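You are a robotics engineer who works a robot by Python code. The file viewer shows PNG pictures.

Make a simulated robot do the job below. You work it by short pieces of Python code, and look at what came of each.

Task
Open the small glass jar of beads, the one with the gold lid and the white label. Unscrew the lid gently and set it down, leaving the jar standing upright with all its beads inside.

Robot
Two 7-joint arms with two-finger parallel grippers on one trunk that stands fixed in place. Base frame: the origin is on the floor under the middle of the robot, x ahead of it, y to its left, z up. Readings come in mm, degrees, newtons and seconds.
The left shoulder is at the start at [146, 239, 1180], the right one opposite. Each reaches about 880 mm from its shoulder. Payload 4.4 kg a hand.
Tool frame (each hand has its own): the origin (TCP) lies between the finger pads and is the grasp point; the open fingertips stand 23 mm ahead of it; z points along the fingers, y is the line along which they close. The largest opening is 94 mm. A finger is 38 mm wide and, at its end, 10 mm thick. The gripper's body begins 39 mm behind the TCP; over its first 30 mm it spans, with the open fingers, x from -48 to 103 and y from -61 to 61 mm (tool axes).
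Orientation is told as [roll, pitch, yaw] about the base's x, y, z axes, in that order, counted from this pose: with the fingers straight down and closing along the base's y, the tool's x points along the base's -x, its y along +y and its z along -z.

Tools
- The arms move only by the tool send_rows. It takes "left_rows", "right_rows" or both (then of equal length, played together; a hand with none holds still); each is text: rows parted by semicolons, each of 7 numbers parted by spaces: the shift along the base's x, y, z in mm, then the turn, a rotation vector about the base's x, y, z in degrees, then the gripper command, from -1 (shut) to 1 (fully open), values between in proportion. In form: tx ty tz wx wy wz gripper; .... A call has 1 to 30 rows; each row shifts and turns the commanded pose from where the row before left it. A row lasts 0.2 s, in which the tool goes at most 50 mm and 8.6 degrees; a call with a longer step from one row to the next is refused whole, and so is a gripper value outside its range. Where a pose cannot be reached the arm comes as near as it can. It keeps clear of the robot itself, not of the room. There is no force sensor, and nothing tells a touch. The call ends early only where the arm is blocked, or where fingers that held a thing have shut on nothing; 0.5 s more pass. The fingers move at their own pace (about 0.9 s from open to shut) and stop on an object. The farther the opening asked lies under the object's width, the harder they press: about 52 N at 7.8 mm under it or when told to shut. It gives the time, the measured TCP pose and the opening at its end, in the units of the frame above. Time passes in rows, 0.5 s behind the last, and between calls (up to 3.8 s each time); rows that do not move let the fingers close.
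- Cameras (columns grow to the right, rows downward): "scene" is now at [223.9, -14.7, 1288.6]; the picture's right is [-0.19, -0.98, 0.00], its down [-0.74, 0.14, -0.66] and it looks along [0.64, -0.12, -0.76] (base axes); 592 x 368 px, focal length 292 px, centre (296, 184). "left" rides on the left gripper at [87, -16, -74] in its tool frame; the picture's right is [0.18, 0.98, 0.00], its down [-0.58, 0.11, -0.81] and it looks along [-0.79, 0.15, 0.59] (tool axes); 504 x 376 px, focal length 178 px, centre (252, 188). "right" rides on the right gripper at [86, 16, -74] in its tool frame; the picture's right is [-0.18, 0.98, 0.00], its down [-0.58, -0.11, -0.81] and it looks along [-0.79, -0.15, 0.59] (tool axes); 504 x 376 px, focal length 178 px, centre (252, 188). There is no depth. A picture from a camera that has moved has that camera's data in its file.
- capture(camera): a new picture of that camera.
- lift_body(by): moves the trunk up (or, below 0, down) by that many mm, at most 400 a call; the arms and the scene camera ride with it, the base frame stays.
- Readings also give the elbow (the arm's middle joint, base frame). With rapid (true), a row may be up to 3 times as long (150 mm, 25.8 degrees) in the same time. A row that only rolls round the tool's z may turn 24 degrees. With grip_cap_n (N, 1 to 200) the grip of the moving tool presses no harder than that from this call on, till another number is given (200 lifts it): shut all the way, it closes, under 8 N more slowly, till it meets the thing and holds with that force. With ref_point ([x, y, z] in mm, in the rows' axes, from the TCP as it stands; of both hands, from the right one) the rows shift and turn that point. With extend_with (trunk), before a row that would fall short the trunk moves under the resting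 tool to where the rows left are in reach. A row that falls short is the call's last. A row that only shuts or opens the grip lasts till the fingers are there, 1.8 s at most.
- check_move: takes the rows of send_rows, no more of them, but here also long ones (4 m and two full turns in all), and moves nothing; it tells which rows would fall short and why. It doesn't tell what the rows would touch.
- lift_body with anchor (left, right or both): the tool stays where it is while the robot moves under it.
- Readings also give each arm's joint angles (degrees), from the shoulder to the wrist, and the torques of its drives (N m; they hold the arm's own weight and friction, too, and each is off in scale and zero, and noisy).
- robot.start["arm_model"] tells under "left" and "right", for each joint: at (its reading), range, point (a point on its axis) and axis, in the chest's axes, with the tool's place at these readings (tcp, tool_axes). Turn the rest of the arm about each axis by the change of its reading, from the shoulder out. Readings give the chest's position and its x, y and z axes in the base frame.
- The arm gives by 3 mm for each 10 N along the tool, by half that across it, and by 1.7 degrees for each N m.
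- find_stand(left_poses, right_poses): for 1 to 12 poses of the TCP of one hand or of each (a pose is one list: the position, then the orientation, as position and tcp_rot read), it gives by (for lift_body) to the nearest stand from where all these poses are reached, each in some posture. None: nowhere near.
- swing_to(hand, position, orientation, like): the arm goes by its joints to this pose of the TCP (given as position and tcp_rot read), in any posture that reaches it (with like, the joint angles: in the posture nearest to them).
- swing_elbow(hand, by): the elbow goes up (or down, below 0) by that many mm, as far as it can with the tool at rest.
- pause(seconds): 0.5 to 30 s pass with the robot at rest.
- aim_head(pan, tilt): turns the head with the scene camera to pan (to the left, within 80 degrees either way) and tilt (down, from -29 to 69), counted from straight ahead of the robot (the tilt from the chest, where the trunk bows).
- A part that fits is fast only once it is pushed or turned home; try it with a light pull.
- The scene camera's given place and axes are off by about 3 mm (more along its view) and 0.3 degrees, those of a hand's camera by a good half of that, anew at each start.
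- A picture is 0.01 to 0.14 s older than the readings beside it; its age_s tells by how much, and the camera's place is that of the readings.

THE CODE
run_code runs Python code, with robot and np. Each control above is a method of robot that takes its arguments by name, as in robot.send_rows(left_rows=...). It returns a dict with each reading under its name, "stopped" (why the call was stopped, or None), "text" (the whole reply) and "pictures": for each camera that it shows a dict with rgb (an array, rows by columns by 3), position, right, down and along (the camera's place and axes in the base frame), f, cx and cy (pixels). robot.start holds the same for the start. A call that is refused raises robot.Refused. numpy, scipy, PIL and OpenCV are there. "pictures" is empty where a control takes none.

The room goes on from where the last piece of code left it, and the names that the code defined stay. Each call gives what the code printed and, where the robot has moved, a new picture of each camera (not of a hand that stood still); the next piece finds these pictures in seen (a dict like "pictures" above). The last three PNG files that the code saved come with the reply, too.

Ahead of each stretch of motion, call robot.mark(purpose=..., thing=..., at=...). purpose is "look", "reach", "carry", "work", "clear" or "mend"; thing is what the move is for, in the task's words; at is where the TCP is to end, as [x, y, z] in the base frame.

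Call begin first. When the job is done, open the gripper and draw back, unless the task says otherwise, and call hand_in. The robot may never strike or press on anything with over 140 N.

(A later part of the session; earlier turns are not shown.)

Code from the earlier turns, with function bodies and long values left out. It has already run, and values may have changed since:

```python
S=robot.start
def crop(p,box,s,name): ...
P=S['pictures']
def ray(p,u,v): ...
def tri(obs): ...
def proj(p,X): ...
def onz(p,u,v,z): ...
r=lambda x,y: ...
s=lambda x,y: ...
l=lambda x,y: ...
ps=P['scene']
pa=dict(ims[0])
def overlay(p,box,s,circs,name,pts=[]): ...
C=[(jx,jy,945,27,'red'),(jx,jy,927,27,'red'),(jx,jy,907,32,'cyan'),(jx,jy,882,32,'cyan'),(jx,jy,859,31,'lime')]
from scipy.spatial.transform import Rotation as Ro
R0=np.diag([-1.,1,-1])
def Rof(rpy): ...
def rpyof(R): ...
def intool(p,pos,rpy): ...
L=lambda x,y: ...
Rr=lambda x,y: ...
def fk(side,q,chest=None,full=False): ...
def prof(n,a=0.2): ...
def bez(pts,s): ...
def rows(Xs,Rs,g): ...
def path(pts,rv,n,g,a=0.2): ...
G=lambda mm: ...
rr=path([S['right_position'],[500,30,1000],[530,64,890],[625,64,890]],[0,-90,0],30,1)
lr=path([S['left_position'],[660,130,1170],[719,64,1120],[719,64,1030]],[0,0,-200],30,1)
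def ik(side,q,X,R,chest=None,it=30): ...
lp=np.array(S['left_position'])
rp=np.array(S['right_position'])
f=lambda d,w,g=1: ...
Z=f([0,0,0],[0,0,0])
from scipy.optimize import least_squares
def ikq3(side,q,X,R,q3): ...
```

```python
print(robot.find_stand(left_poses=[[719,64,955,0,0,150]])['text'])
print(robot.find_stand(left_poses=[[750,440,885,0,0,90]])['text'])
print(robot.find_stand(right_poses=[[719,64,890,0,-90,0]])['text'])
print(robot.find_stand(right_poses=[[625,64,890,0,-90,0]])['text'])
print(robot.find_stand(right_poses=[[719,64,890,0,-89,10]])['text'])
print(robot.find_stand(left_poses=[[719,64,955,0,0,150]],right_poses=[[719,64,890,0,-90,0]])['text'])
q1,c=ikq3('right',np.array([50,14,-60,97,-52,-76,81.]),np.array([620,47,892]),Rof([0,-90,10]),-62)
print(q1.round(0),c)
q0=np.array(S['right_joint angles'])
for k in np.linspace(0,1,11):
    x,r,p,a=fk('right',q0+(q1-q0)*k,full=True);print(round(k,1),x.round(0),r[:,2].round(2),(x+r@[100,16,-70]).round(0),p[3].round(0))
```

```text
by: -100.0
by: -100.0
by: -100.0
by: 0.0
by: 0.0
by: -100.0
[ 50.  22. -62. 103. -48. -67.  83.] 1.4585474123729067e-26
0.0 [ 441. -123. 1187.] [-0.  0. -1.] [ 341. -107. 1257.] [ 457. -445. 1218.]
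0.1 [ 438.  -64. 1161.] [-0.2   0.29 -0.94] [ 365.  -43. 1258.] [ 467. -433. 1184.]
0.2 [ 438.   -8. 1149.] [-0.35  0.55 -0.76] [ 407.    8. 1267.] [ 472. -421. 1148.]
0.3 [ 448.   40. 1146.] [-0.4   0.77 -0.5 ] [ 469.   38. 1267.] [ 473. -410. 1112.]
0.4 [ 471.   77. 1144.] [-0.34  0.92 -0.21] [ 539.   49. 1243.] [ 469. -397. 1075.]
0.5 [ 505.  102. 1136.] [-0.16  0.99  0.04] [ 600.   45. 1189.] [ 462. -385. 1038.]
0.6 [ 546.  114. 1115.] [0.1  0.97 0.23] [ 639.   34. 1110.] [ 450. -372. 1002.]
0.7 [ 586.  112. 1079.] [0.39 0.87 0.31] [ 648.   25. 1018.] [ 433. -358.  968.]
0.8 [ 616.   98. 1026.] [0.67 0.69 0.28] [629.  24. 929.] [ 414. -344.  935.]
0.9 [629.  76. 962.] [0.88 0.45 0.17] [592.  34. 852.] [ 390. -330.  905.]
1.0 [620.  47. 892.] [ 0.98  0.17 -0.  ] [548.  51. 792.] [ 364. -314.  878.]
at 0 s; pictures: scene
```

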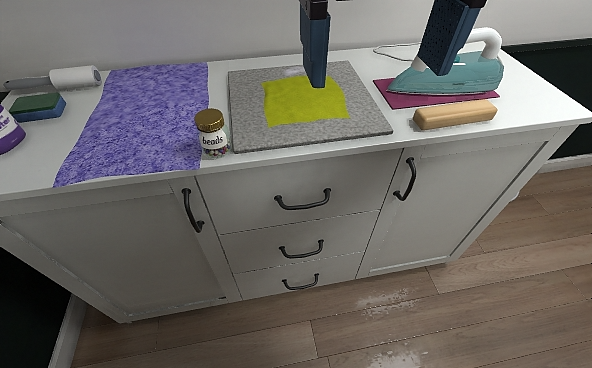

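```python
def show(o):
    print(o['text'])
robot.mark(purpose='reach',thing='small glass jar of beads',at=[719,64,896])
o=robot.swing_to(hand='right',position=[620,47,897],orientation=[0,-90,10],like=[round(float(v),1) for v in q1]);show(o)
```

```text
time: 5.8
left_position: [488.5, 250.1, 1192.5]
left_tcp_rot: [-0.1, -0.1, 0.1]
left_finger_gap: 94.1
left_joint angles: [86.3, 80.7, -36.8, 125.9, 112.3, -108.4, 70.9]
left_joint torques: [16.99, 8.05, 9.12, -4.03, -0.26, 0.22, -0.1]
left_elbow: [353.8, 543.6, 1234.3]
right_position: [619.2, 48.5, 897.3]
right_tcp_rot: [-92.3, -89.7, 102.3]
right_finger_gap: 93.8
right_joint angles: [62.5, 27.2, -75.6, 103.6, -40.6, -78.0, 93.4]
right_joint torques: [24.46, 3.86, 14.08, 5.02, -0.94, 0.03, -0.06]
right_elbow: [426.3, -327.3, 939.5]
trunk travel left (down, up): [-181.0, 208.0]
chest position: [99.6, 0.5, 1171.8]
chest axes: [[0.9624, 0.0, -0.2716], [0.0, 1.0, 0.0001], [0.2716, 0.0, 0.9624]]
head pan, tilt: [-10.8, 49.0]
at 6 s; pictures: scene, right
```

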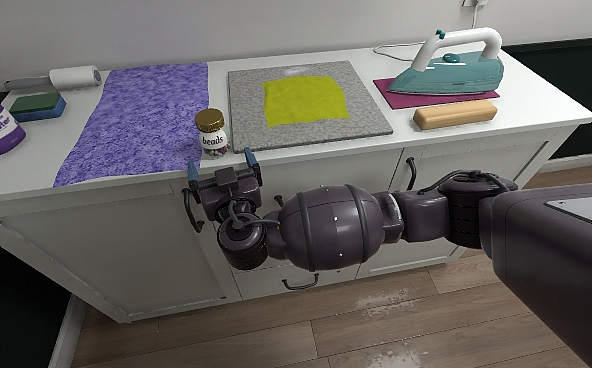

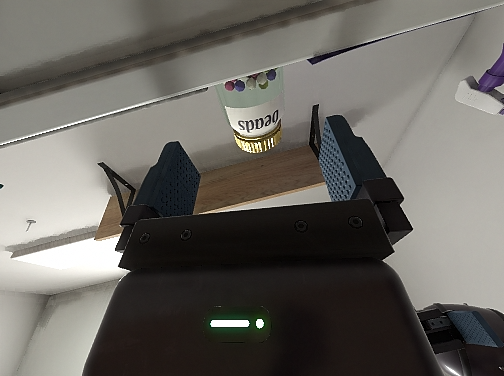

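```python
pr1=seen['right'];ps1=seen['scene']
print(pr1['position'])
overlay(pr1,(200,55,310,165),10,C,'a.png')
crop(ps1,(170,100,320,280),7,'b.png')
crop(pr1,(200,55,310,165),10,'c.png')
def onx(p,u,v,x):
    o,d=ray(p,u,v);return (o+d*(x-o[0])/d[0]).round(1)
print(onz(ps,250,58,859))
for uv in [(315,105),(313,147),(101,164),(110,196)]:print(onx(pr1,*uv,1150))
```

```text
[543.6  49.1 811.3]
[1129.2  -41.8  859. ]
[1150.   326.6 1202.5]
[1150.   338.8 1412.3]
[1150.  -537.9 1211.1]
[1150.  -656.  1391.9]
at 6 s; pictures: a.png, b.png, c.png
```

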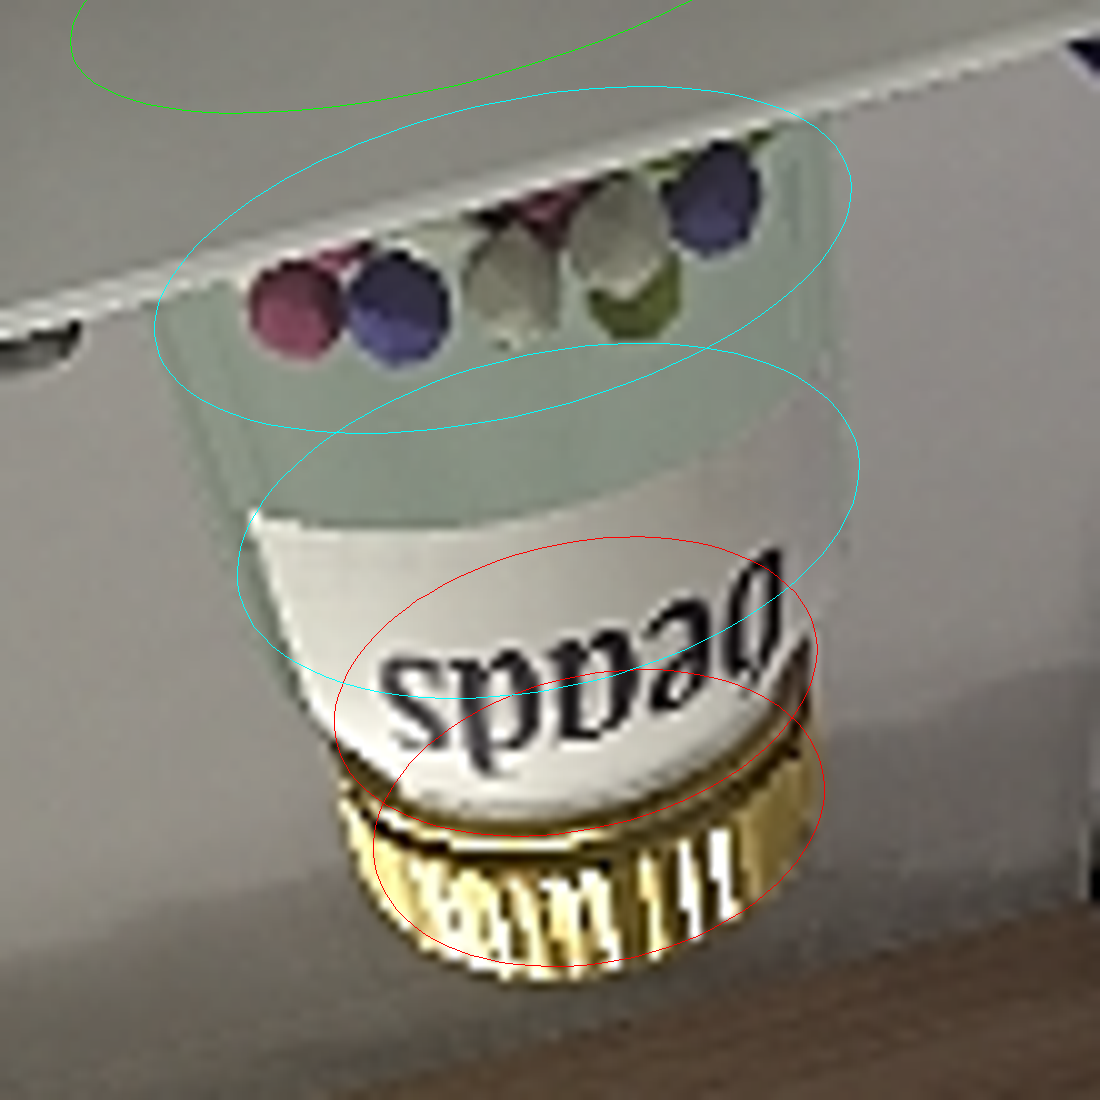

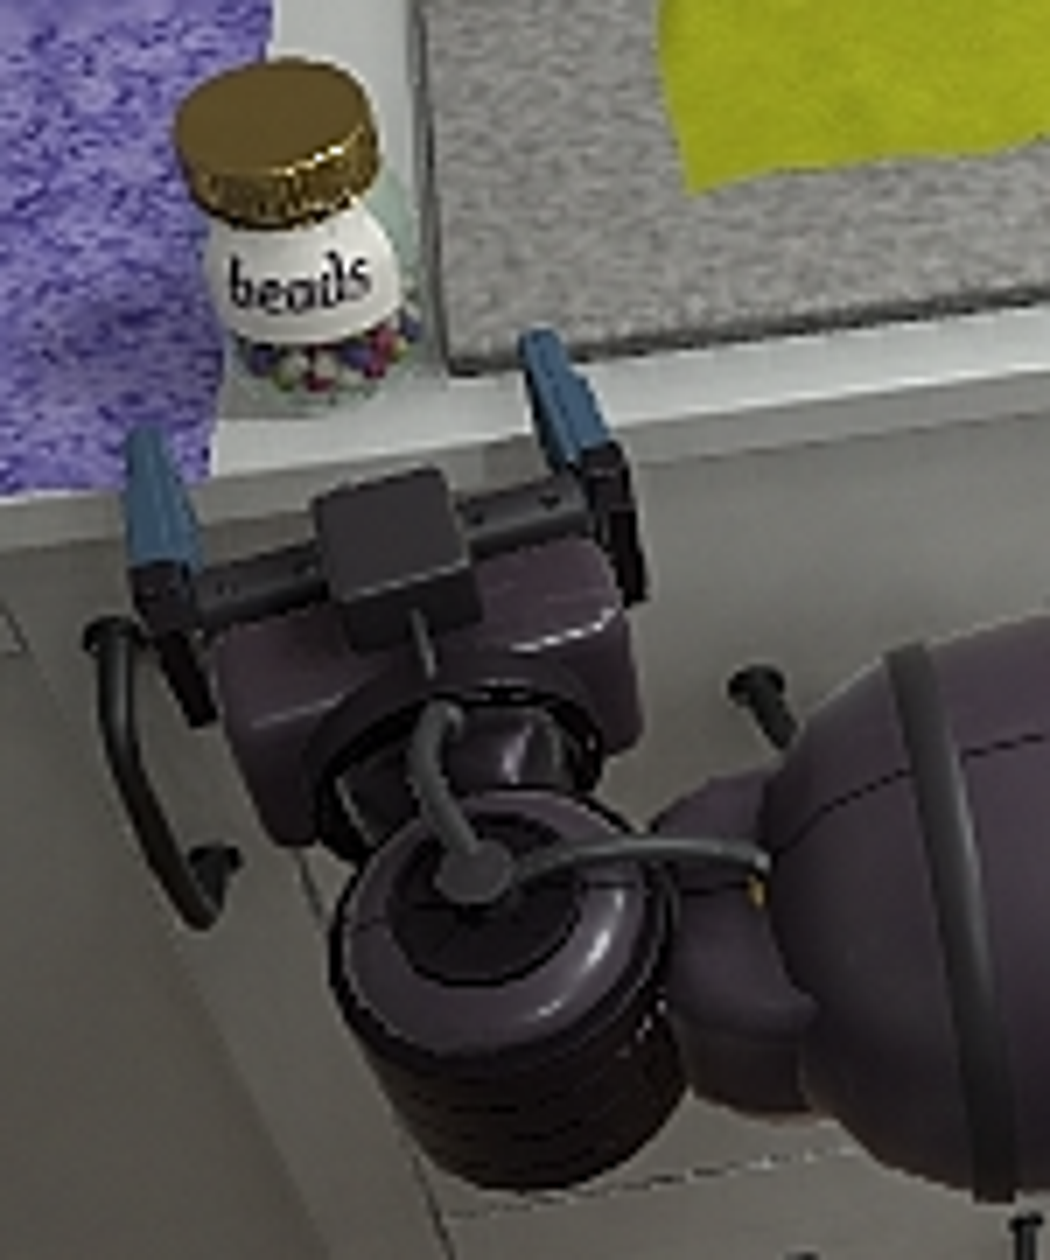

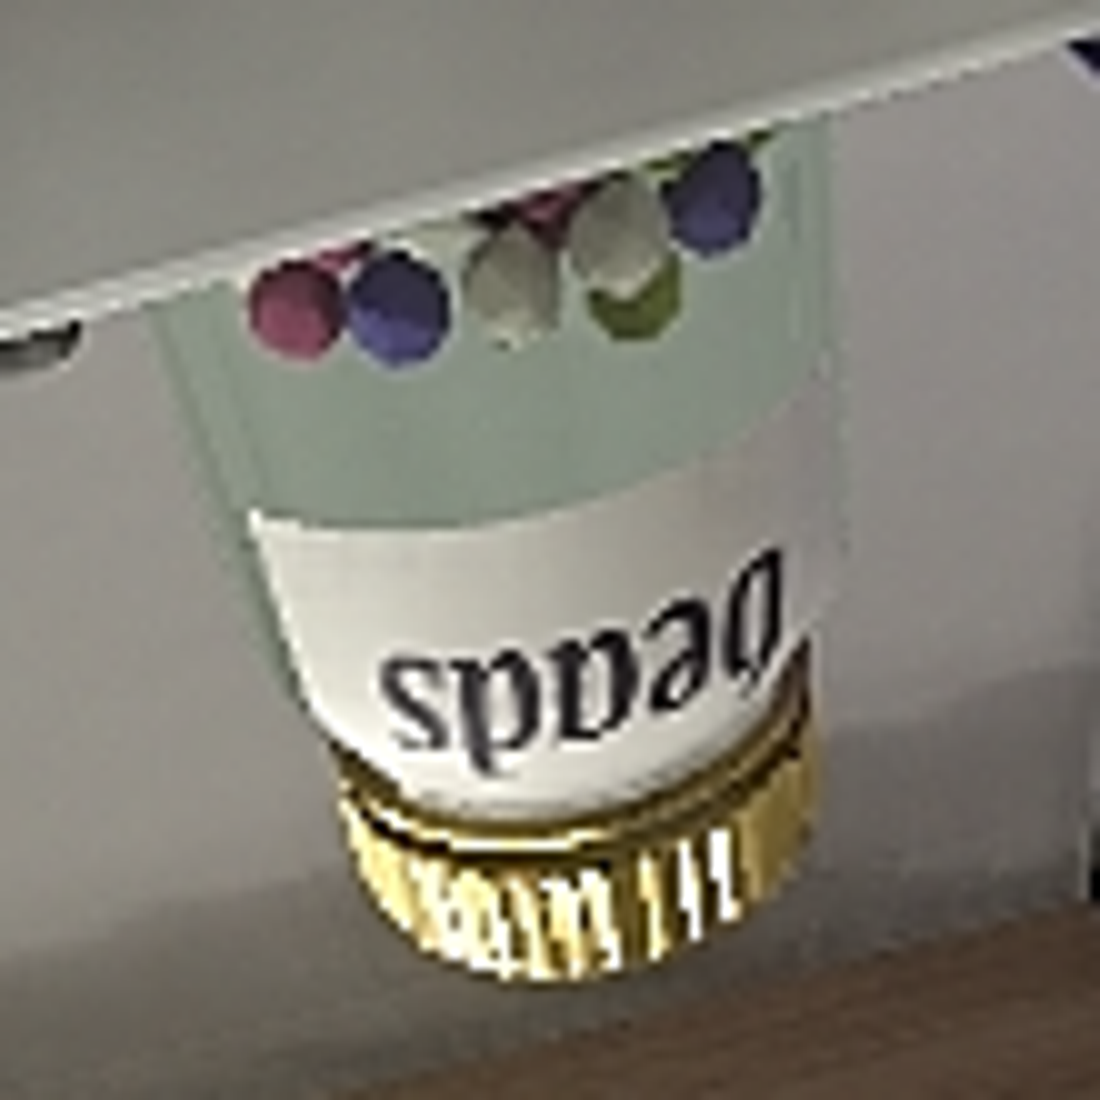

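```python
def cres(p,uvs,x,y,z,r):
    t=np.linspace(0,2*np.pi,1440)
    c=proj(p,np.stack([x+r*np.cos(t),y+r*np.sin(t),z+0*t],1));cen=c.mean(0);out=[]
    for uv in uvs:
        d=np.linalg.norm(c-uv,axis=1);i=d.argmin();tg=c[(i+1)%1439]-c[i-1 if i else 1438];n=np.array([tg[1],-tg[0]])/np.linalg.norm(tg)
        out.append((np.array(uv)-c[i])@n)
    return out
def sres(p,uvs,x,y,r):
    out=[]
    for uv in uvs:
        o,d=ray(p,*uv);d2=d[:2]/np.linalg.norm(d[:2]);w=np.array([x,y])-o[:2];out.append(abs(w[0]*d2[1]-w[1]*d2[0])-r)
    return out
A=lambda L_:[(180+x/13,95+y/13) for x,y in L_];B=lambda L_:[(200+x/10,55+y/10) for x,y in L_]
def F(v):
    x,y,zt,zb,r,rb=v
    return np.r_[cres(pa,A([(188,300),(235,225),(320,183),(410,172),(490,188),(548,240)]),x,y,zt,r),cres(pa,A([(225,440),(290,483),(370,494),(470,476),(545,425),(574,360)]),x,y,zb,r),
      cres(pr1,B([(365,890),(430,950),(540,983),(660,963),(760,905),(820,820)]),x,y,zt,r),cres(pr1,B([(345,785),(430,836),(530,852),(650,830),(760,770)]),x,y,zb,r),
      sres(pr1,B([(153,305),(230,540),(828,120),(845,500)]),x,y,rb),sres(pa,A([(630,450),(660,600)]),x,y,rb)]
o_=least_squares(F,[719,64,945,927,27,31],diff_step=1e-4);print(o_.x.round(1),o_.fun.round(1))
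print(tri([(pa,180+490/13,95+540/13),(pr1,248.5,132)]))
print('mat corner top',tri([s(146,606),(pr1,207.5,90.5)]), 'table edge',onx(pr1,230,81.7,669),onx(pr1,300,60.5,669))
rp=np.array(o['right_position']);lp=np.array(o['left_position'])
for back in (8,10,12):
    H=np.array([718,63,895])-back*np.array([np.cos(np.radians(10)),np.sin(np.radians(10)),0])
    dl=np.array([718,63,1030])-lp
    l_='; '.join([f(dl/2,[0,0,-215/2])]*2+[f([0,0,-75],[0,0,0],0.5)]+[f([0,0,0],[0,0,110],0.15)]*3)
    r_='; '.join([f((H-rp)/2,[0,0,0])]*2+[Z]*4)
    print(back,robot.check_move(left_rows=l_,right_rows=r_)['text'])
```

```text
[718.7  63.7 946.  928.2  27.4  30.9] [ 0.2 -0.  -0.2 -0.1  0.1  0.4 -0.2 -0.1 -0.2 -0.2  0.2  0.5  0.7 -0.2
  0.4  0.1 -0.4 -0.2 -0.1 -0.4  0.1  0.2  0.3 -0.5 -0.4 -0.2  0.1  0.7
  0.3]
(array([691.6,  52.4, 916.6]), [0.3, 0.3])
mat corner top (array([694.1,  27.7, 871.6]), [0.5, 0.5]) table edge [669.   47.4 860.1] [669.   93.5 859.1]
8 every row is in reach
10 every row is in reach
12 every row is in reach
at 6 s; pictures: scene
```

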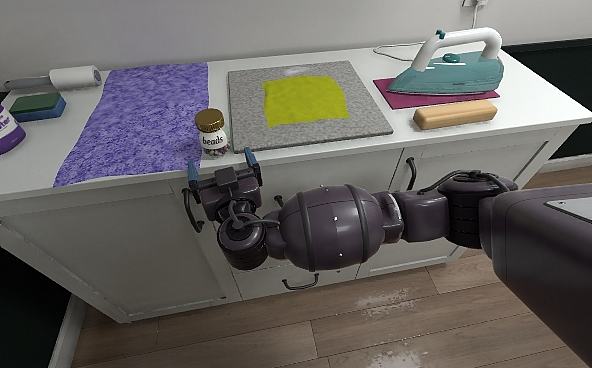

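```python
J=np.array([718.6,63.7]);ad=np.array([np.cos(np.radians(10)),np.sin(np.radians(10)),0])
H=np.r_[J,896]-10*ad
def rvto(cur,tgt): return Ro.from_matrix(Rof(tgt)@Rof(cur).T).as_rotvec(degrees=True)
rr=path([rp,H-55*ad,H],[0,0,0],30,1,a=0.35)
lr=path([lp,[640,130,1170],[*J,1100],[*J,1000]],[0,0,-220],30,np.r_[[1]*15,[G(76)]*15],a=0.15)
print(robot.check_move(left_rows=lr,right_rows=rr)['text'])
robot.mark(purpose='reach',thing='small glass jar of beads and its gold lid',at=[718.6,63.7,1000])
o=robot.send_rows(left_rows=lr,right_rows=rr);show(o)
```

```text
every row is in reach
time: 12.1
left_position: [718.9, 64.4, 1001.4]
left_tcp_rot: [0.0, 0.1, 140.1]
left_finger_gap: 75.9
left_joint angles: [94.7, 40.2, -68.1, 78.6, 85.7, -91.3, -162.0]
left_joint torques: [28.4, 8.01, 11.23, -0.13, -0.28, 0.2, -0.03]
left_elbow: [506.3, 339.8, 1156.4]
right_position: [709.7, 60.8, 896.9]
right_tcp_rot: [144.8, -89.8, -134.8]
right_finger_gap: 93.8
right_joint angles: [67.5, 23.7, -72.1, 87.7, -38.0, -67.0, 98.3]
right_joint torques: [28.66, 4.16, 14.24, 4.52, -0.91, -0.09, -0.05]
right_elbow: [444.7, -293.5, 958.1]
left joints allow a turn about the tool's z of: [10.0, -340.0]
right joints allow a turn about the tool's z of: [100.0, -240.0]
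trunk travel left (down, up): [-181.0, 208.0]
chest position: [100.0, 0.6, 1171.4]
chest axes: [[0.962, 0.0, -0.2729], [0.0, 1.0, 0.0], [0.2729, 0.0, 0.962]]
head pan, tilt: [-10.8, 49.0]
at 12 s; pictures: scene, right, left
```

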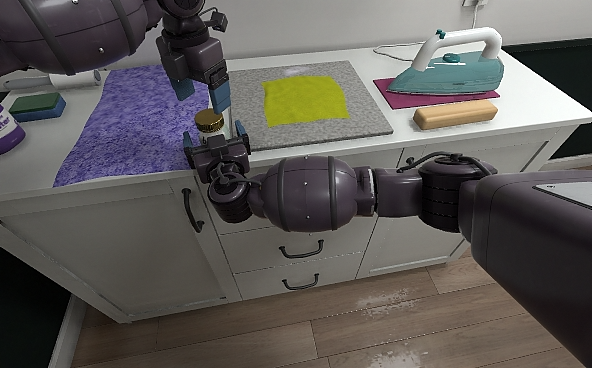

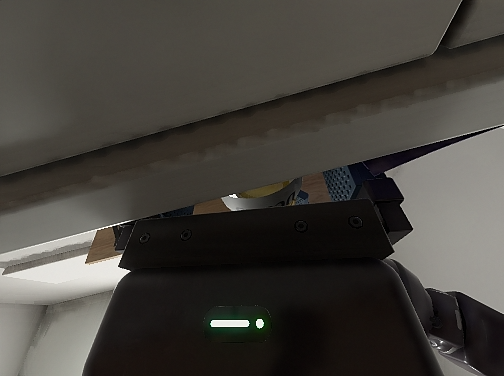

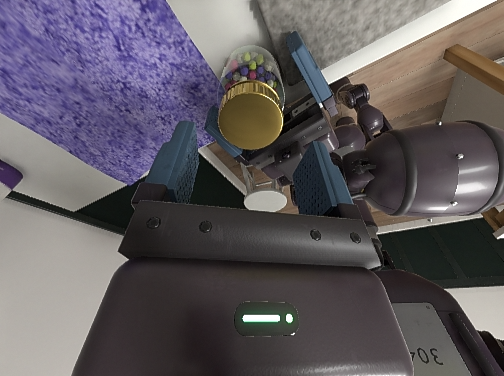

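```python
pl2=seen['left'];ps2=seen['scene']
jx,jy=J
C=[(jx,jy,946,27.4,'red'),(jx,jy,928.2,27.4,'red'),(jx,jy,907,31,'cyan'),(jx,jy,860,31,'lime')]
overlay(pl2,(190,25,340,195),7,C,'a.png')
overlay(ps2,(160,60,280,200),8,C,'b.png')
crop(pl2,(205,70,295,160),12,'c.png')
```

```text
at 12 s; pictures: a.png, b.png, c.png
```

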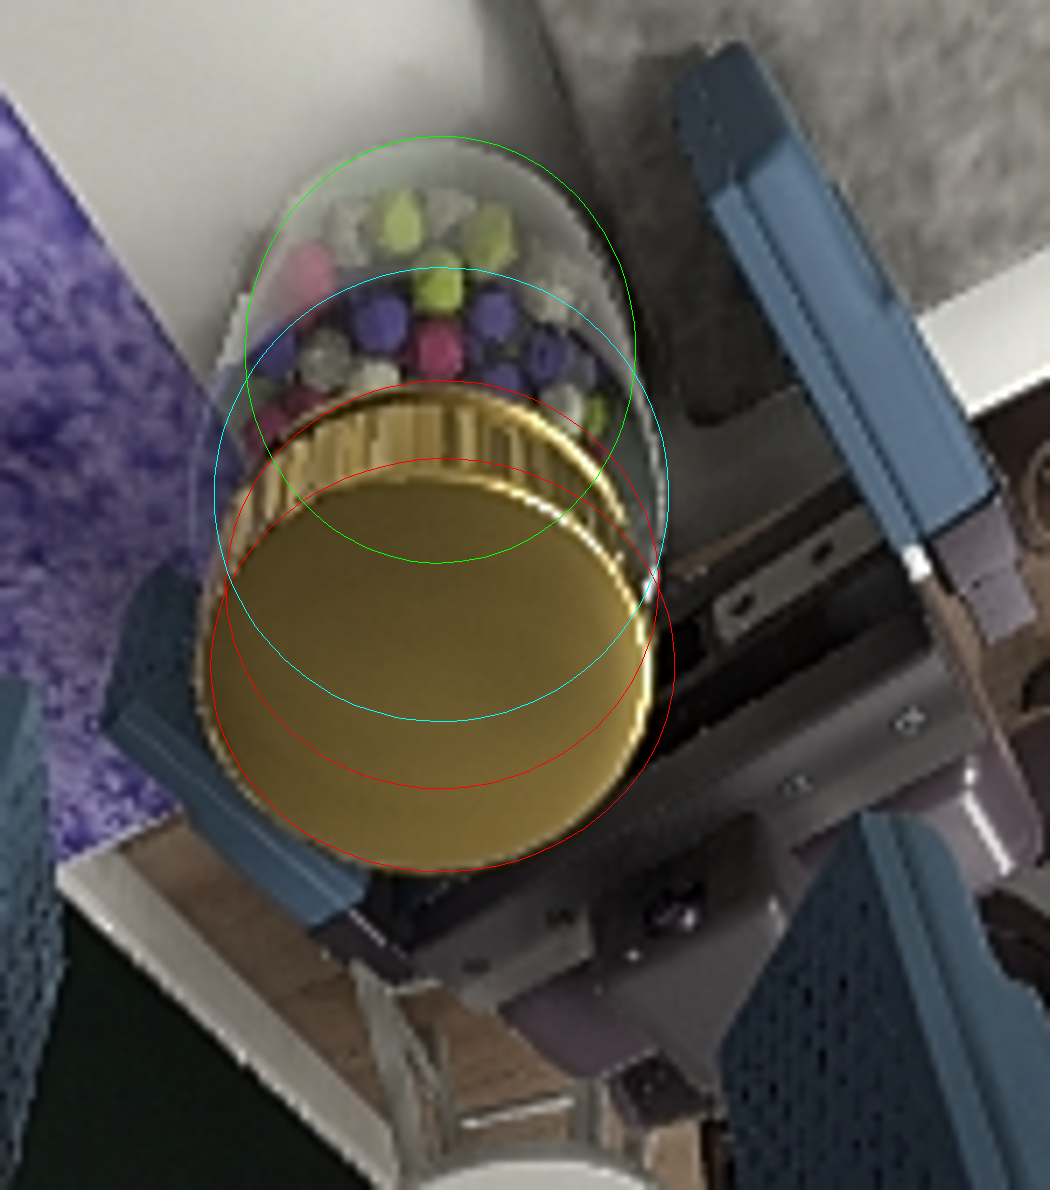

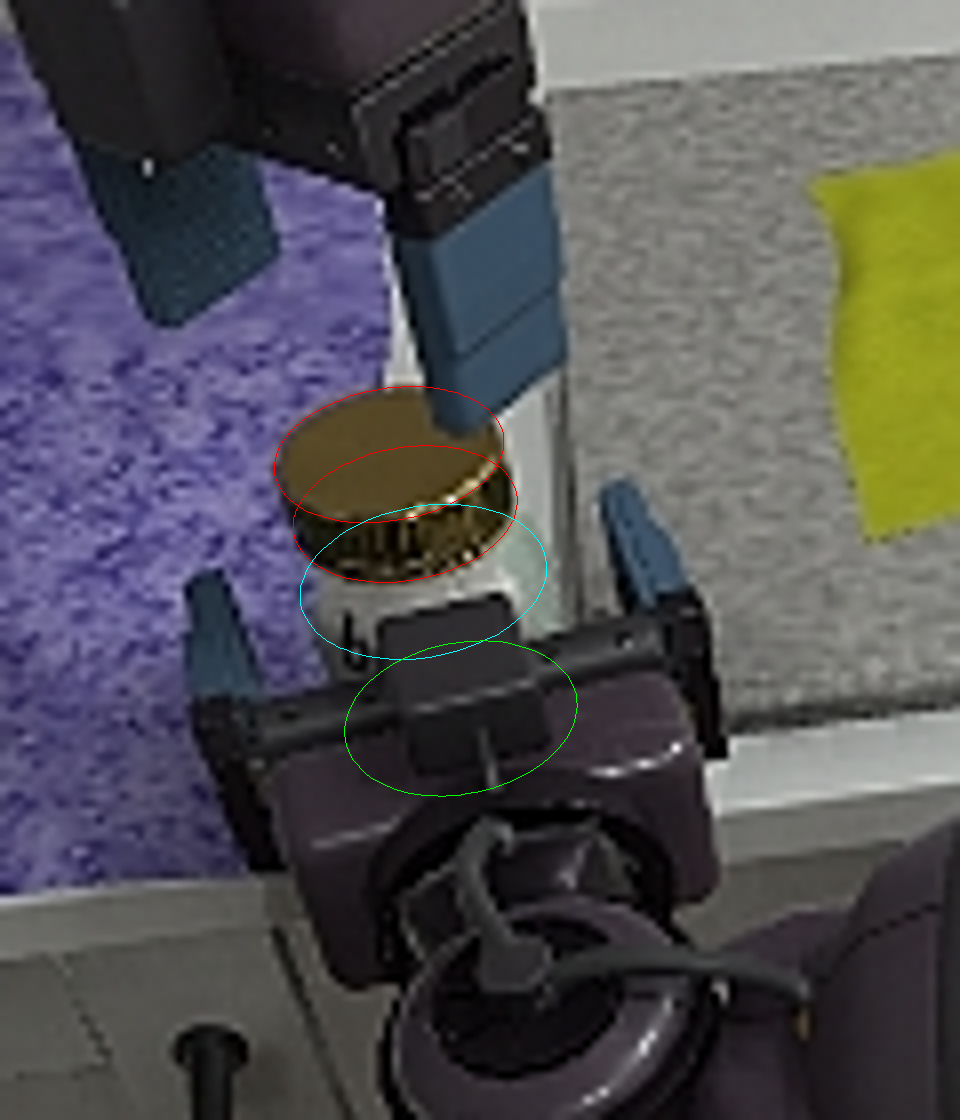

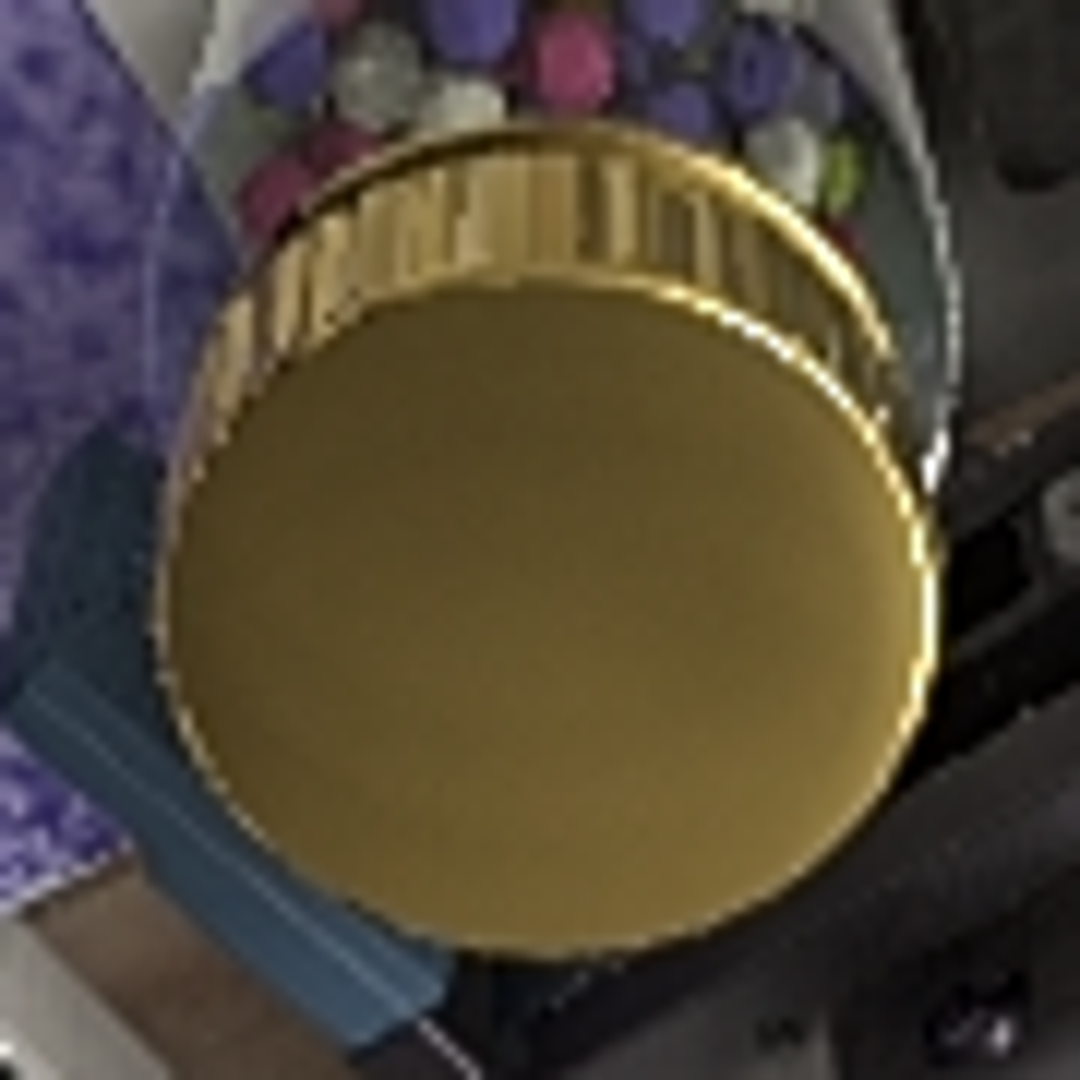

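```python
robot.mark(purpose='reach',thing='small glass jar of beads',at=[709,63,896])
o=robot.send_rows(right_rows='-0.2 1 0 0 0 0 0.6; 0 0 0 0 0 0 -1',grip_cap_n=45);show(o)
pl3=robot.capture(camera='left')['pictures']['left'];ps3=robot.capture(camera='scene')['pictures']['scene']
crop(pl3,(205,70,295,160),12,'c.png');crop(pl3,(130,100,370,260),6,'a.png');overlay(ps3,(160,60,280,200),8,C,'b.png')
print(intool(pl3,o['left_position'],o['left_tcp_rot'])['position'])
```

```text
time: 13.7
left_position: [718.7, 64.1, 1000.6]
left_tcp_rot: [0.0, 0.1, 140.2]
left_finger_gap: 75.9
left_joint angles: [94.5, 40.2, -68.1, 78.5, 85.6, -91.2, -162.0]
left_joint torques: [29.02, 7.9, 11.17, -0.04, -0.28, 0.16, -0.02]
left_elbow: [506.3, 339.8, 1156.4]
right_position: [709.7, 61.4, 896.6]
right_tcp_rot: [149.6, -89.6, -139.6]
right_finger_gap: 62.3
right_joint angles: [68.0, 23.8, -73.0, 87.5, -37.6, -67.4, 99.0]
right_joint torques: [27.87, 4.48, 14.09, 4.72, -0.72, -0.07, -0.05]
right_elbow: [447.6, -292.6, 961.6]
right joints allow a turn about the tool's z of: [100.0, -240.0]
trunk travel left (down, up): [-181.0, 208.0]
chest position: [99.7, 0.6, 1171.8]
chest axes: [[0.9624, 0.0, -0.2716], [0.0, 1.0, 0.0], [0.2716, 0.0, 0.9624]]
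head pan, tilt: [-10.8, 49.0]
[ 85.9418499  -16.82850596 -74.35011649]
at 14 s; pictures: scene, right, c.png, a.png, b.png
```

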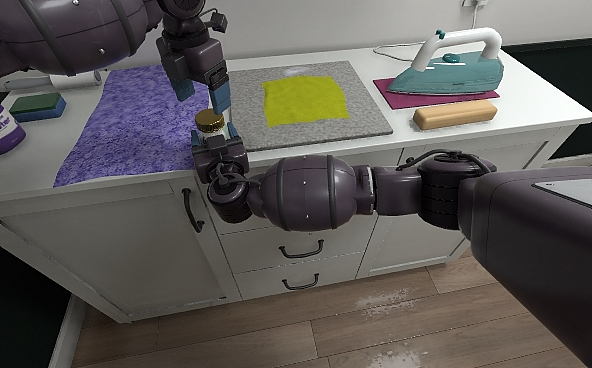

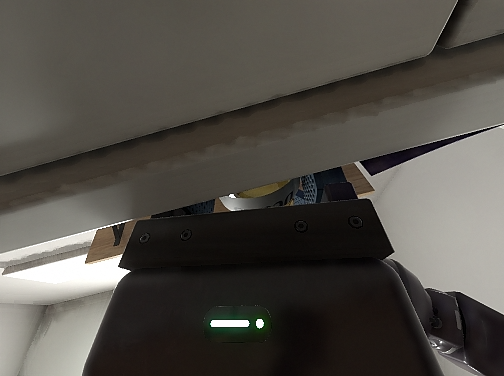

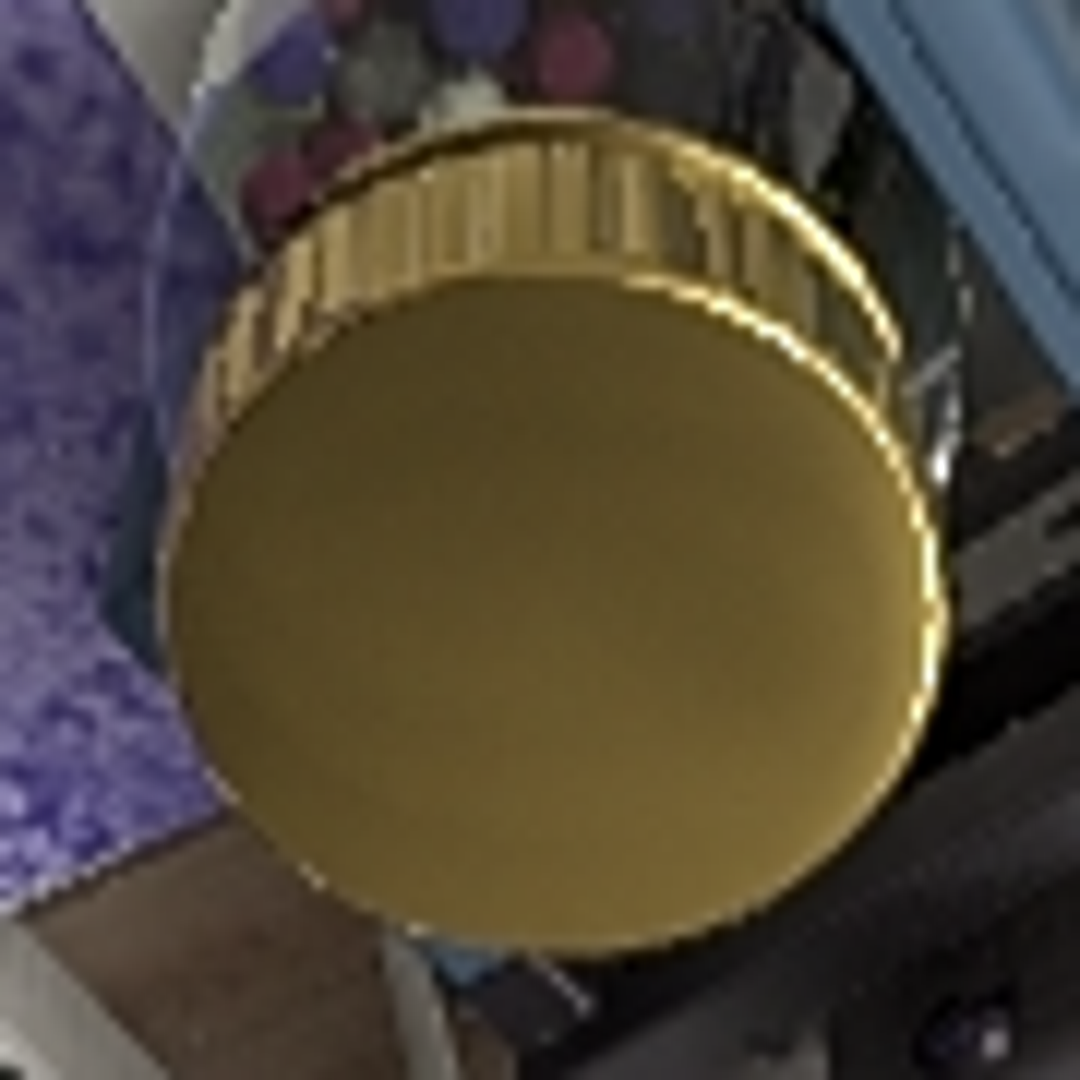

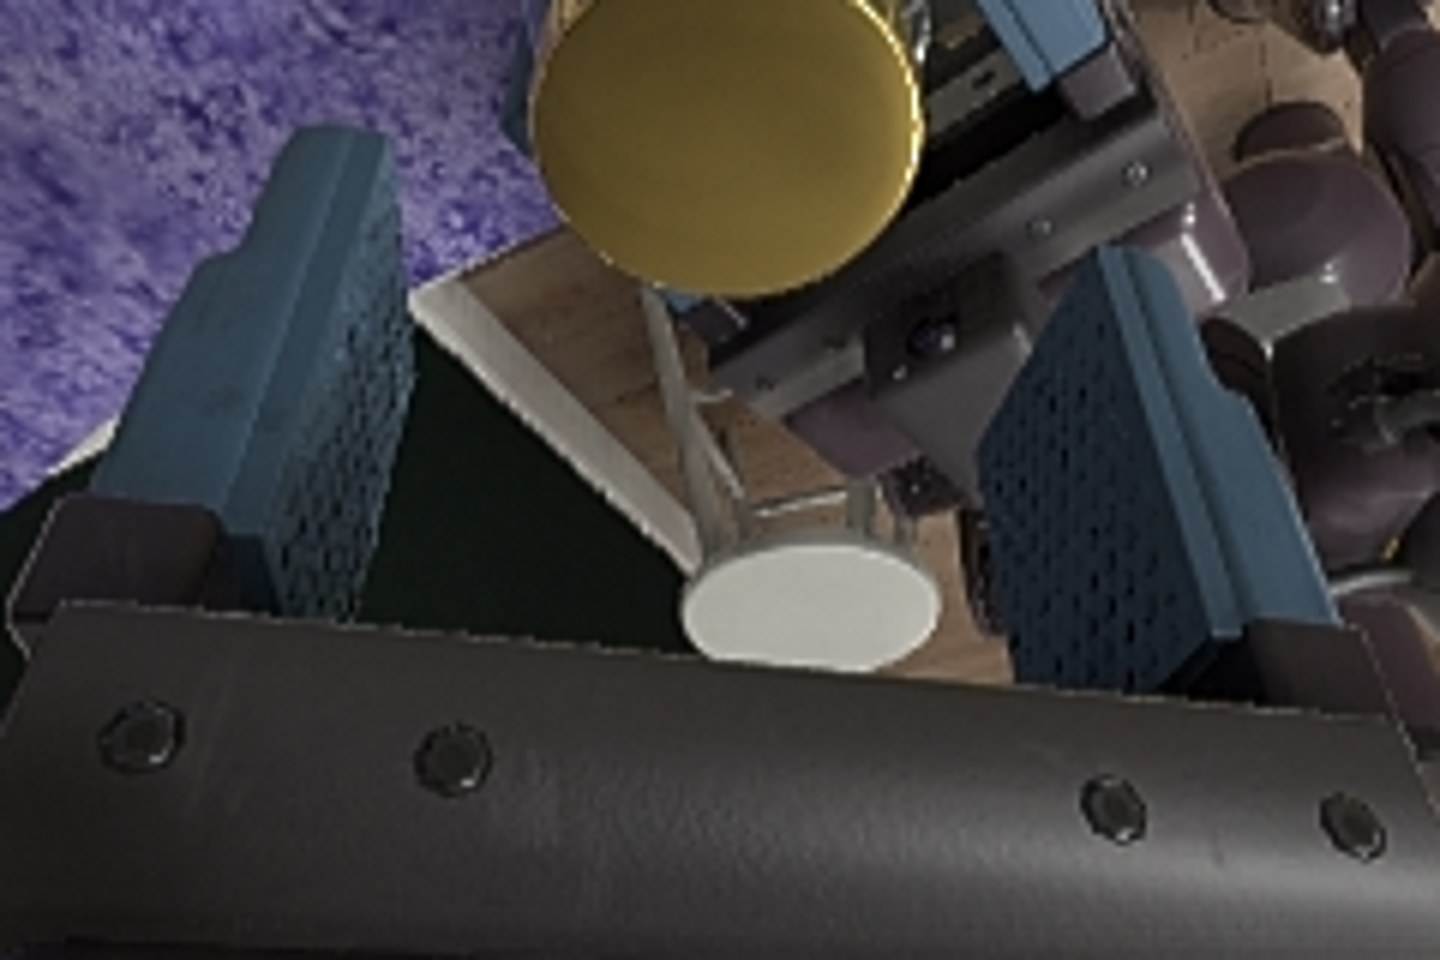

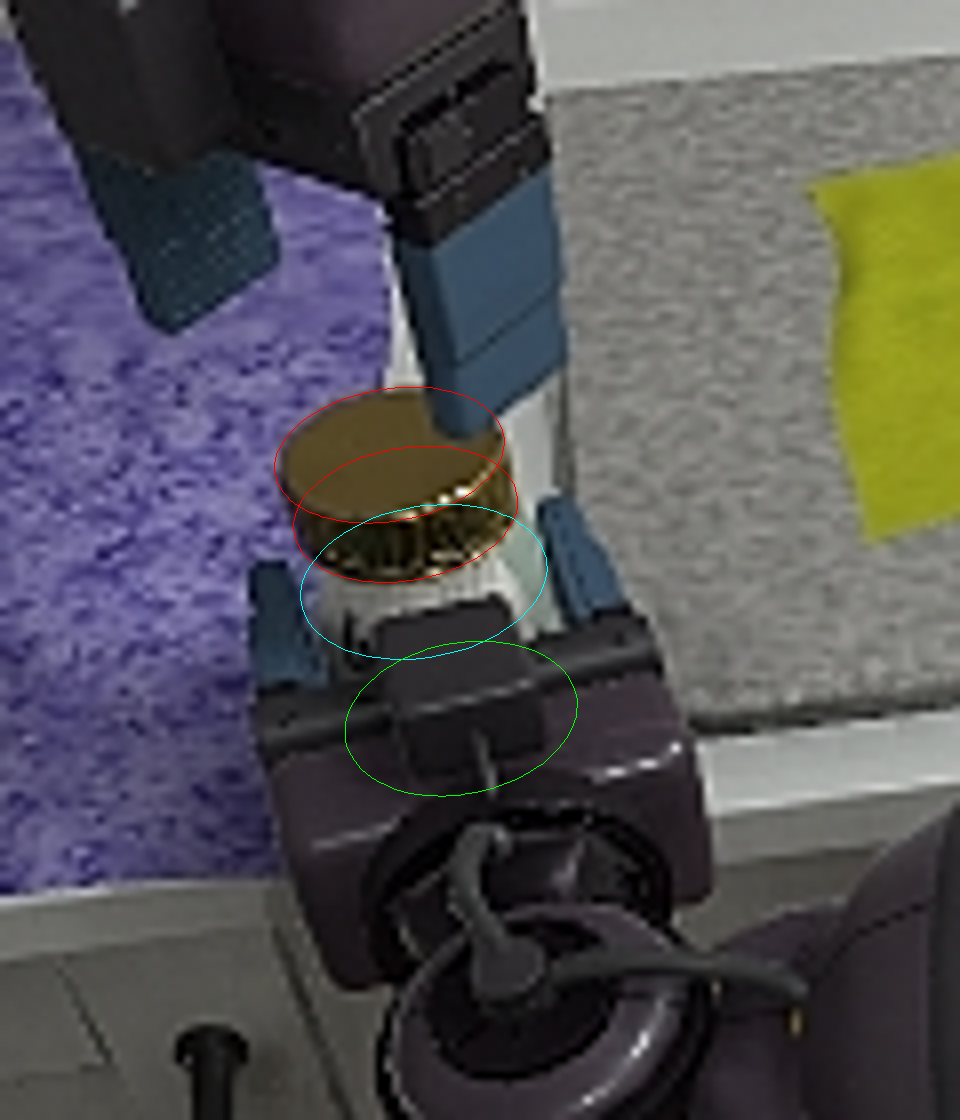

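```python
Cc=lambda L_:[(205+x/12,70+y/12) for x,y in L_]
top=Cc([(158,610),(195,745),(310,882),(440,945),(570,961),(700,937),(850,830),(930,690),(947,610),(800,335),(560,262),(330,318)])
bot=Cc([(240,275),(370,152),(550,110),(720,150),(880,305)])
def F(v):
    x,y,zt,zb,r=v
    return np.r_[cres(pa,A([(188,300),(235,225),(320,183),(410,172),(490,188),(548,240)]),x,y,zt,r),cres(pa,A([(225,440),(290,483),(370,494),(470,476),(545,425),(574,360)]),x,y,zb,r),
      cres(pl3,top,x,y,zt,r),cres(pl3,bot,x,y,zb,r)]
o_=least_squares(F,[719,64,945,927,27],diff_step=1e-4);print(o_.x.round(1),o_.fun.round(1))
t3=intool(pl3,o['left_position'],o['left_tcp_rot'])
def ony(p,u,v,y):
    o,d=ray(p,u,v);return (o+d*(y-o[1])/d[1]).round(1)
for (x,y),yy in [((386,135),-38),((417,360),-38),((1098,250),38),((976,455),38),((266,537),-38),((1213,636),38)]:print(ony(t3,130+x/6,100+y/6,yy),onz(t3,130+x/6,100+y/6,23))
for x,y in [(142,735),(453,760),(1113,809),(1353,825)]:print(onx(t3,130+x/6,100+y/6,19))
```

```text
[719.4  65.3 946.6 926.6  26.6] [ 0.8  0.5  0.2 -0.  -0.2 -0.7  0.2  0.2  0.  -0.3 -0.3 -0.7 -0.2  0.2
 -0.1 -0.3 -0.4 -0.4  0.5  0.5 -0.  -0.2  0.2 -0.2 -0.1 -0.2  0.2  0.3
  0.2]
[ 21.2 -38.   15.4] [ 15.7 -39.8  23. ]
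[-15.5 -38.   21.9] [-16.7 -38.3  23. ]
[16.4 38.  21.8] [15.5 38.7 23. ]
[-20.8  38.   22.5] [-21.4  38.3  23. ]
[ 19.2 -38.  -30. ] [-60.6 -63.3  23. ]
[ 15.9  38.  -28. ] [-61.1  98.2  23. ]
[ 19.  -41.6 -45.5]
[ 19.  -22.6 -45.6]
[ 19.   23.3 -45.6]
[ 19.   42.4 -45.4]
at 14 s; pictures: none, as the robot has not moved
```

```python
robot.mark(purpose='reach',thing='gold lid',at=[719.2,64.6,953.5])
lr=path([[0,0,0],[0.5,0.5,-47]],[0,0,0],7,G(70),a=0.4)+'; 0 0 0 0 0 0 %.3f; 0 0 0 0 0 0 -1'%G(70)
o=robot.send_rows(left_rows=lr,grip_cap_n=40);show(o)
pl4=robot.capture(camera='left')['pictures']['left'];ps4=robot.capture(camera='scene')['pictures']['scene']
crop(pl4,(150,50,370,230),5,'a.png');overlay(ps4,(160,60,280,200),8,C[:2],'b.png')
```

```text
time: 16.3
left_position: [718.1, 64.7, 954.1]
left_tcp_rot: [0.0, 0.0, 140.1]
left_finger_gap: 52.7
left_joint angles: [91.1, 38.8, -69.4, 77.6, 82.8, -88.0, -162.6]
left_joint torques: [28.94, 7.79, 10.87, -0.06, -0.28, 0.15, -0.04]
left_elbow: [507.0, 338.3, 1132.2]
right_position: [709.7, 61.5, 896.6]
right_tcp_rot: [148.3, -89.7, -138.2]
right_finger_gap: 62.3
right_joint angles: [68.0, 23.8, -73.0, 87.5, -37.6, -67.3, 99.0]
right_joint torques: [28.81, 4.6, 14.45, 4.43, -0.96, -0.22, -0.02]
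right_elbow: [447.6, -292.6, 961.6]
left joints allow a turn about the tool's z of: [10.0, -340.0]
trunk travel left (down, up): [-181.0, 208.0]
chest position: [99.7, 0.6, 1171.8]
chest axes: [[0.9624, 0.0, -0.2716], [0.0, 1.0, 0.0], [0.2716, 0.0, 0.9624]]
head pan, tilt: [-10.8, 49.0]
at 16 s; pictures: scene, left, a.png, b.png
```

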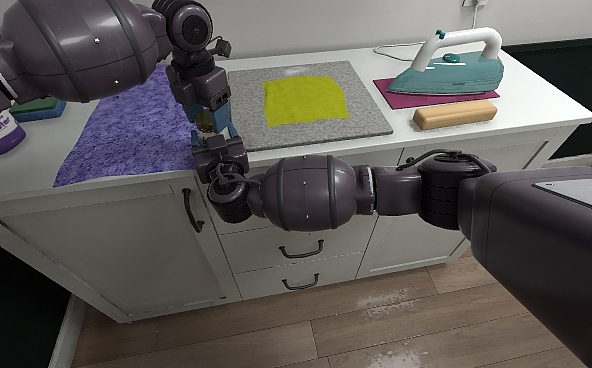

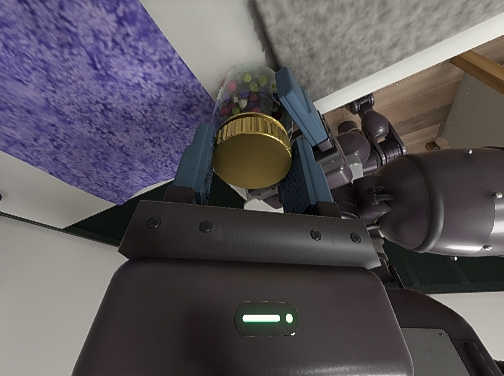

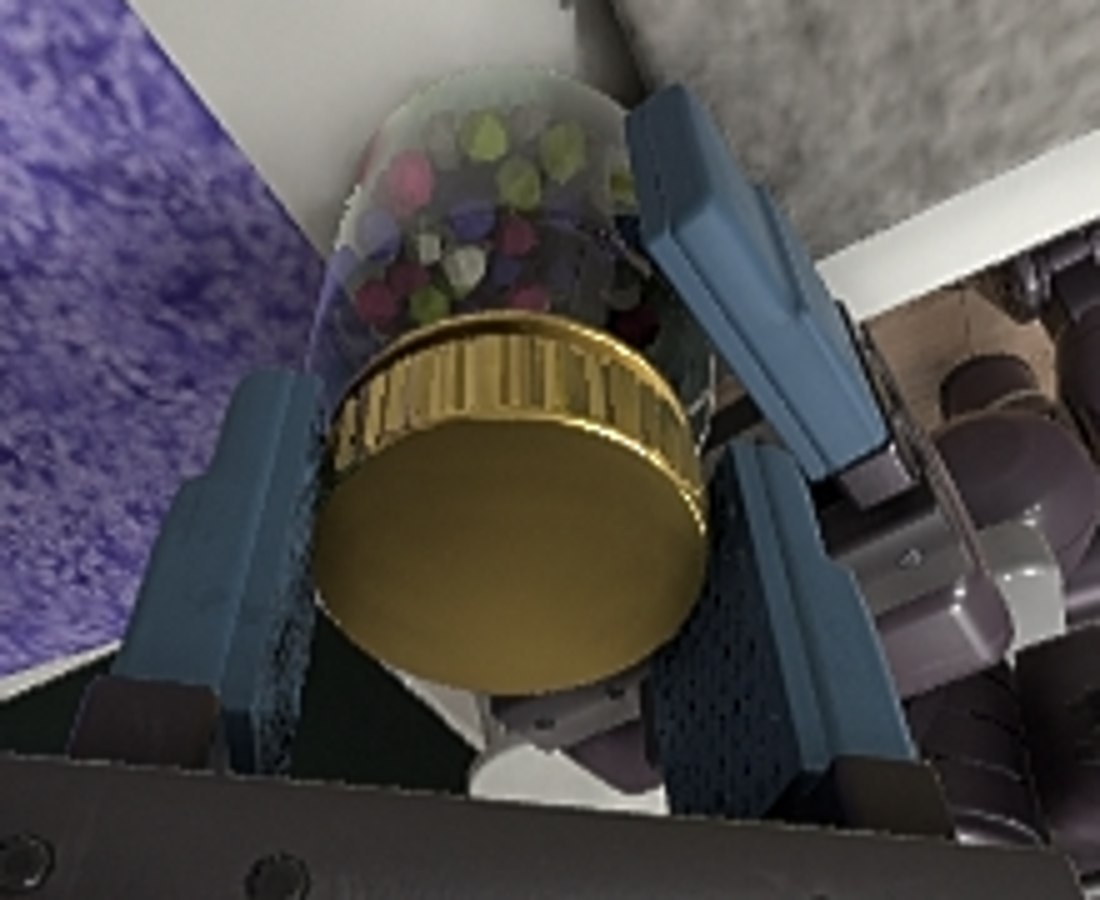

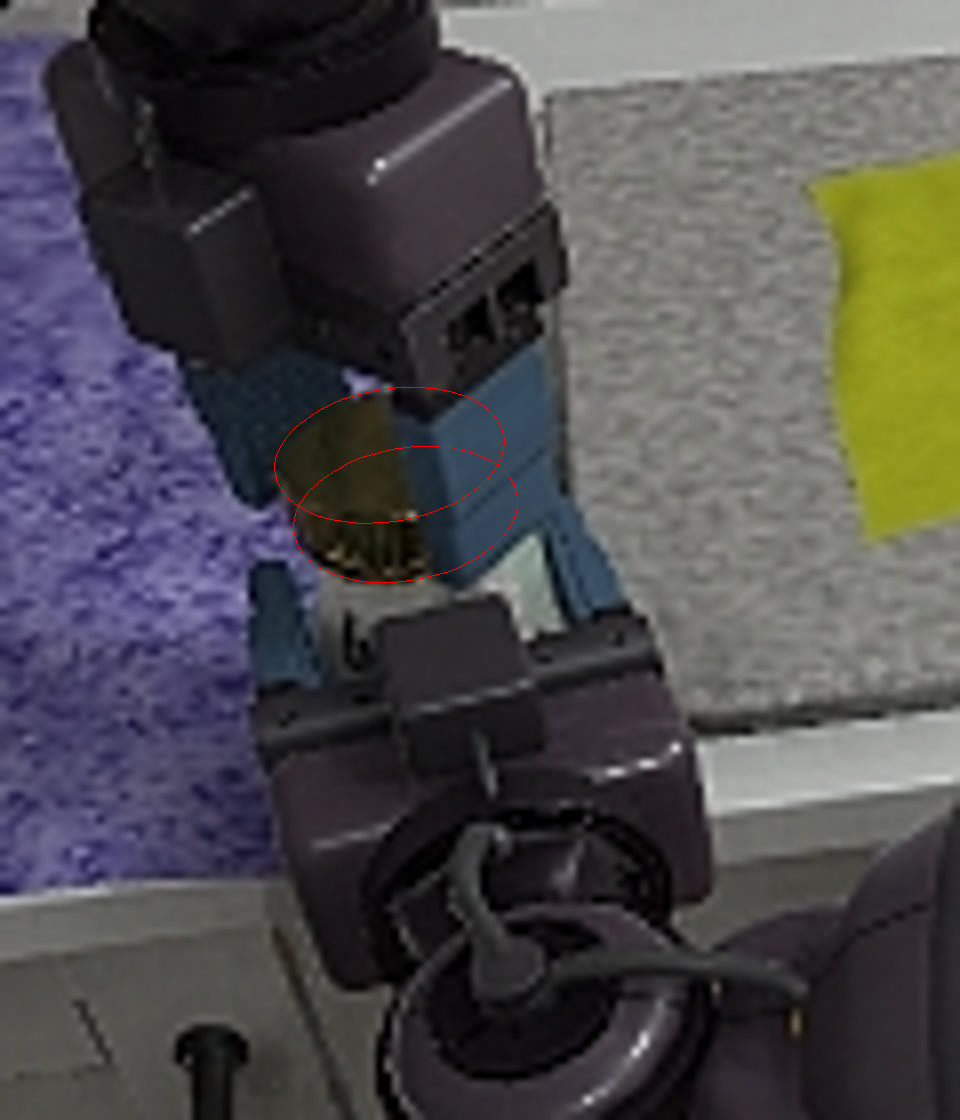

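```python
t4=intool(pl4,o['left_position'],o['left_tcp_rot'])
D=lambda L_:[(150+x/5,50+y/5) for x,y in L_]
def F(v):
    x,y,zt,zb=v
    return np.r_[cres(t4,D([(313,560),(345,635),(430,683),(510,696),(600,683),(680,622),(707,540),(620,432),(500,408),(390,440)]),x,y,zt,26.6),cres(t4,D([(350,385),(420,327),(505,310),(600,330),(670,385)]),x,y,zb,27)]
o_=least_squares(F,[1,1,7,26],diff_step=1e-3);print(o_.x.round(1),o_.fun.round(1))
robot.mark(purpose='work',thing='gold lid',at=[719,64.6,955])
lr=path([[0,0,0],[0.3,0,0.7]],[0,0,90],10,-1,a=0.35)
o=robot.send_rows(left_rows=lr);show(o)
pl5=robot.capture(camera='left')['pictures']['left'];ps5=robot.capture(camera='scene')['pictures']['scene']
crop(pl5,(150,50,370,230),5,'a.png');overlay(ps5,(160,60,280,200),8,C[:2],'b.png')
```

```text
[ 1.  -1.3  7.6 27. ] [-0.7  0.3  0.2  0.5  0.9 -0.7 -0.5  0.5  0.7 -0.2 -0.3  0.3  0.1 -0.2
 -0.2]
time: 18.8
left_position: [718.0, 63.9, 953.4]
left_tcp_rot: [0.4, -0.3, -129.7]
left_finger_gap: 52.7
left_joint angles: [89.0, 37.9, -65.6, 77.5, 80.3, -90.0, -72.8]
left_joint torques: [26.61, 10.26, 9.82, -0.46, -0.58, -0.7, 0.03]
left_elbow: [502.4, 337.7, 1118.7]
right_position: [708.5, 62.2, 895.8]
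right_tcp_rot: [-130.3, -89.7, 140.7]
right_finger_gap: 62.3
right_joint angles: [68.1, 23.7, -73.2, 87.4, -37.6, -67.1, 98.7]
right_joint torques: [28.43, 7.21, 15.02, 3.55, -0.65, -0.89, 0.06]
right_elbow: [446.6, -289.8, 961.3]
left joints allow a turn about the tool's z of: [100.0, -250.0]
trunk travel left (down, up): [-181.0, 208.0]
chest position: [99.4, 0.6, 1172.2]
chest axes: [[0.9627, 0.0, -0.2706], [0.0, 1.0, 0.0], [0.2706, 0.0, 0.9627]]
head pan, tilt: [-10.8, 49.0]
at 19 s; pictures: scene, right, left, a.png, b.png
```

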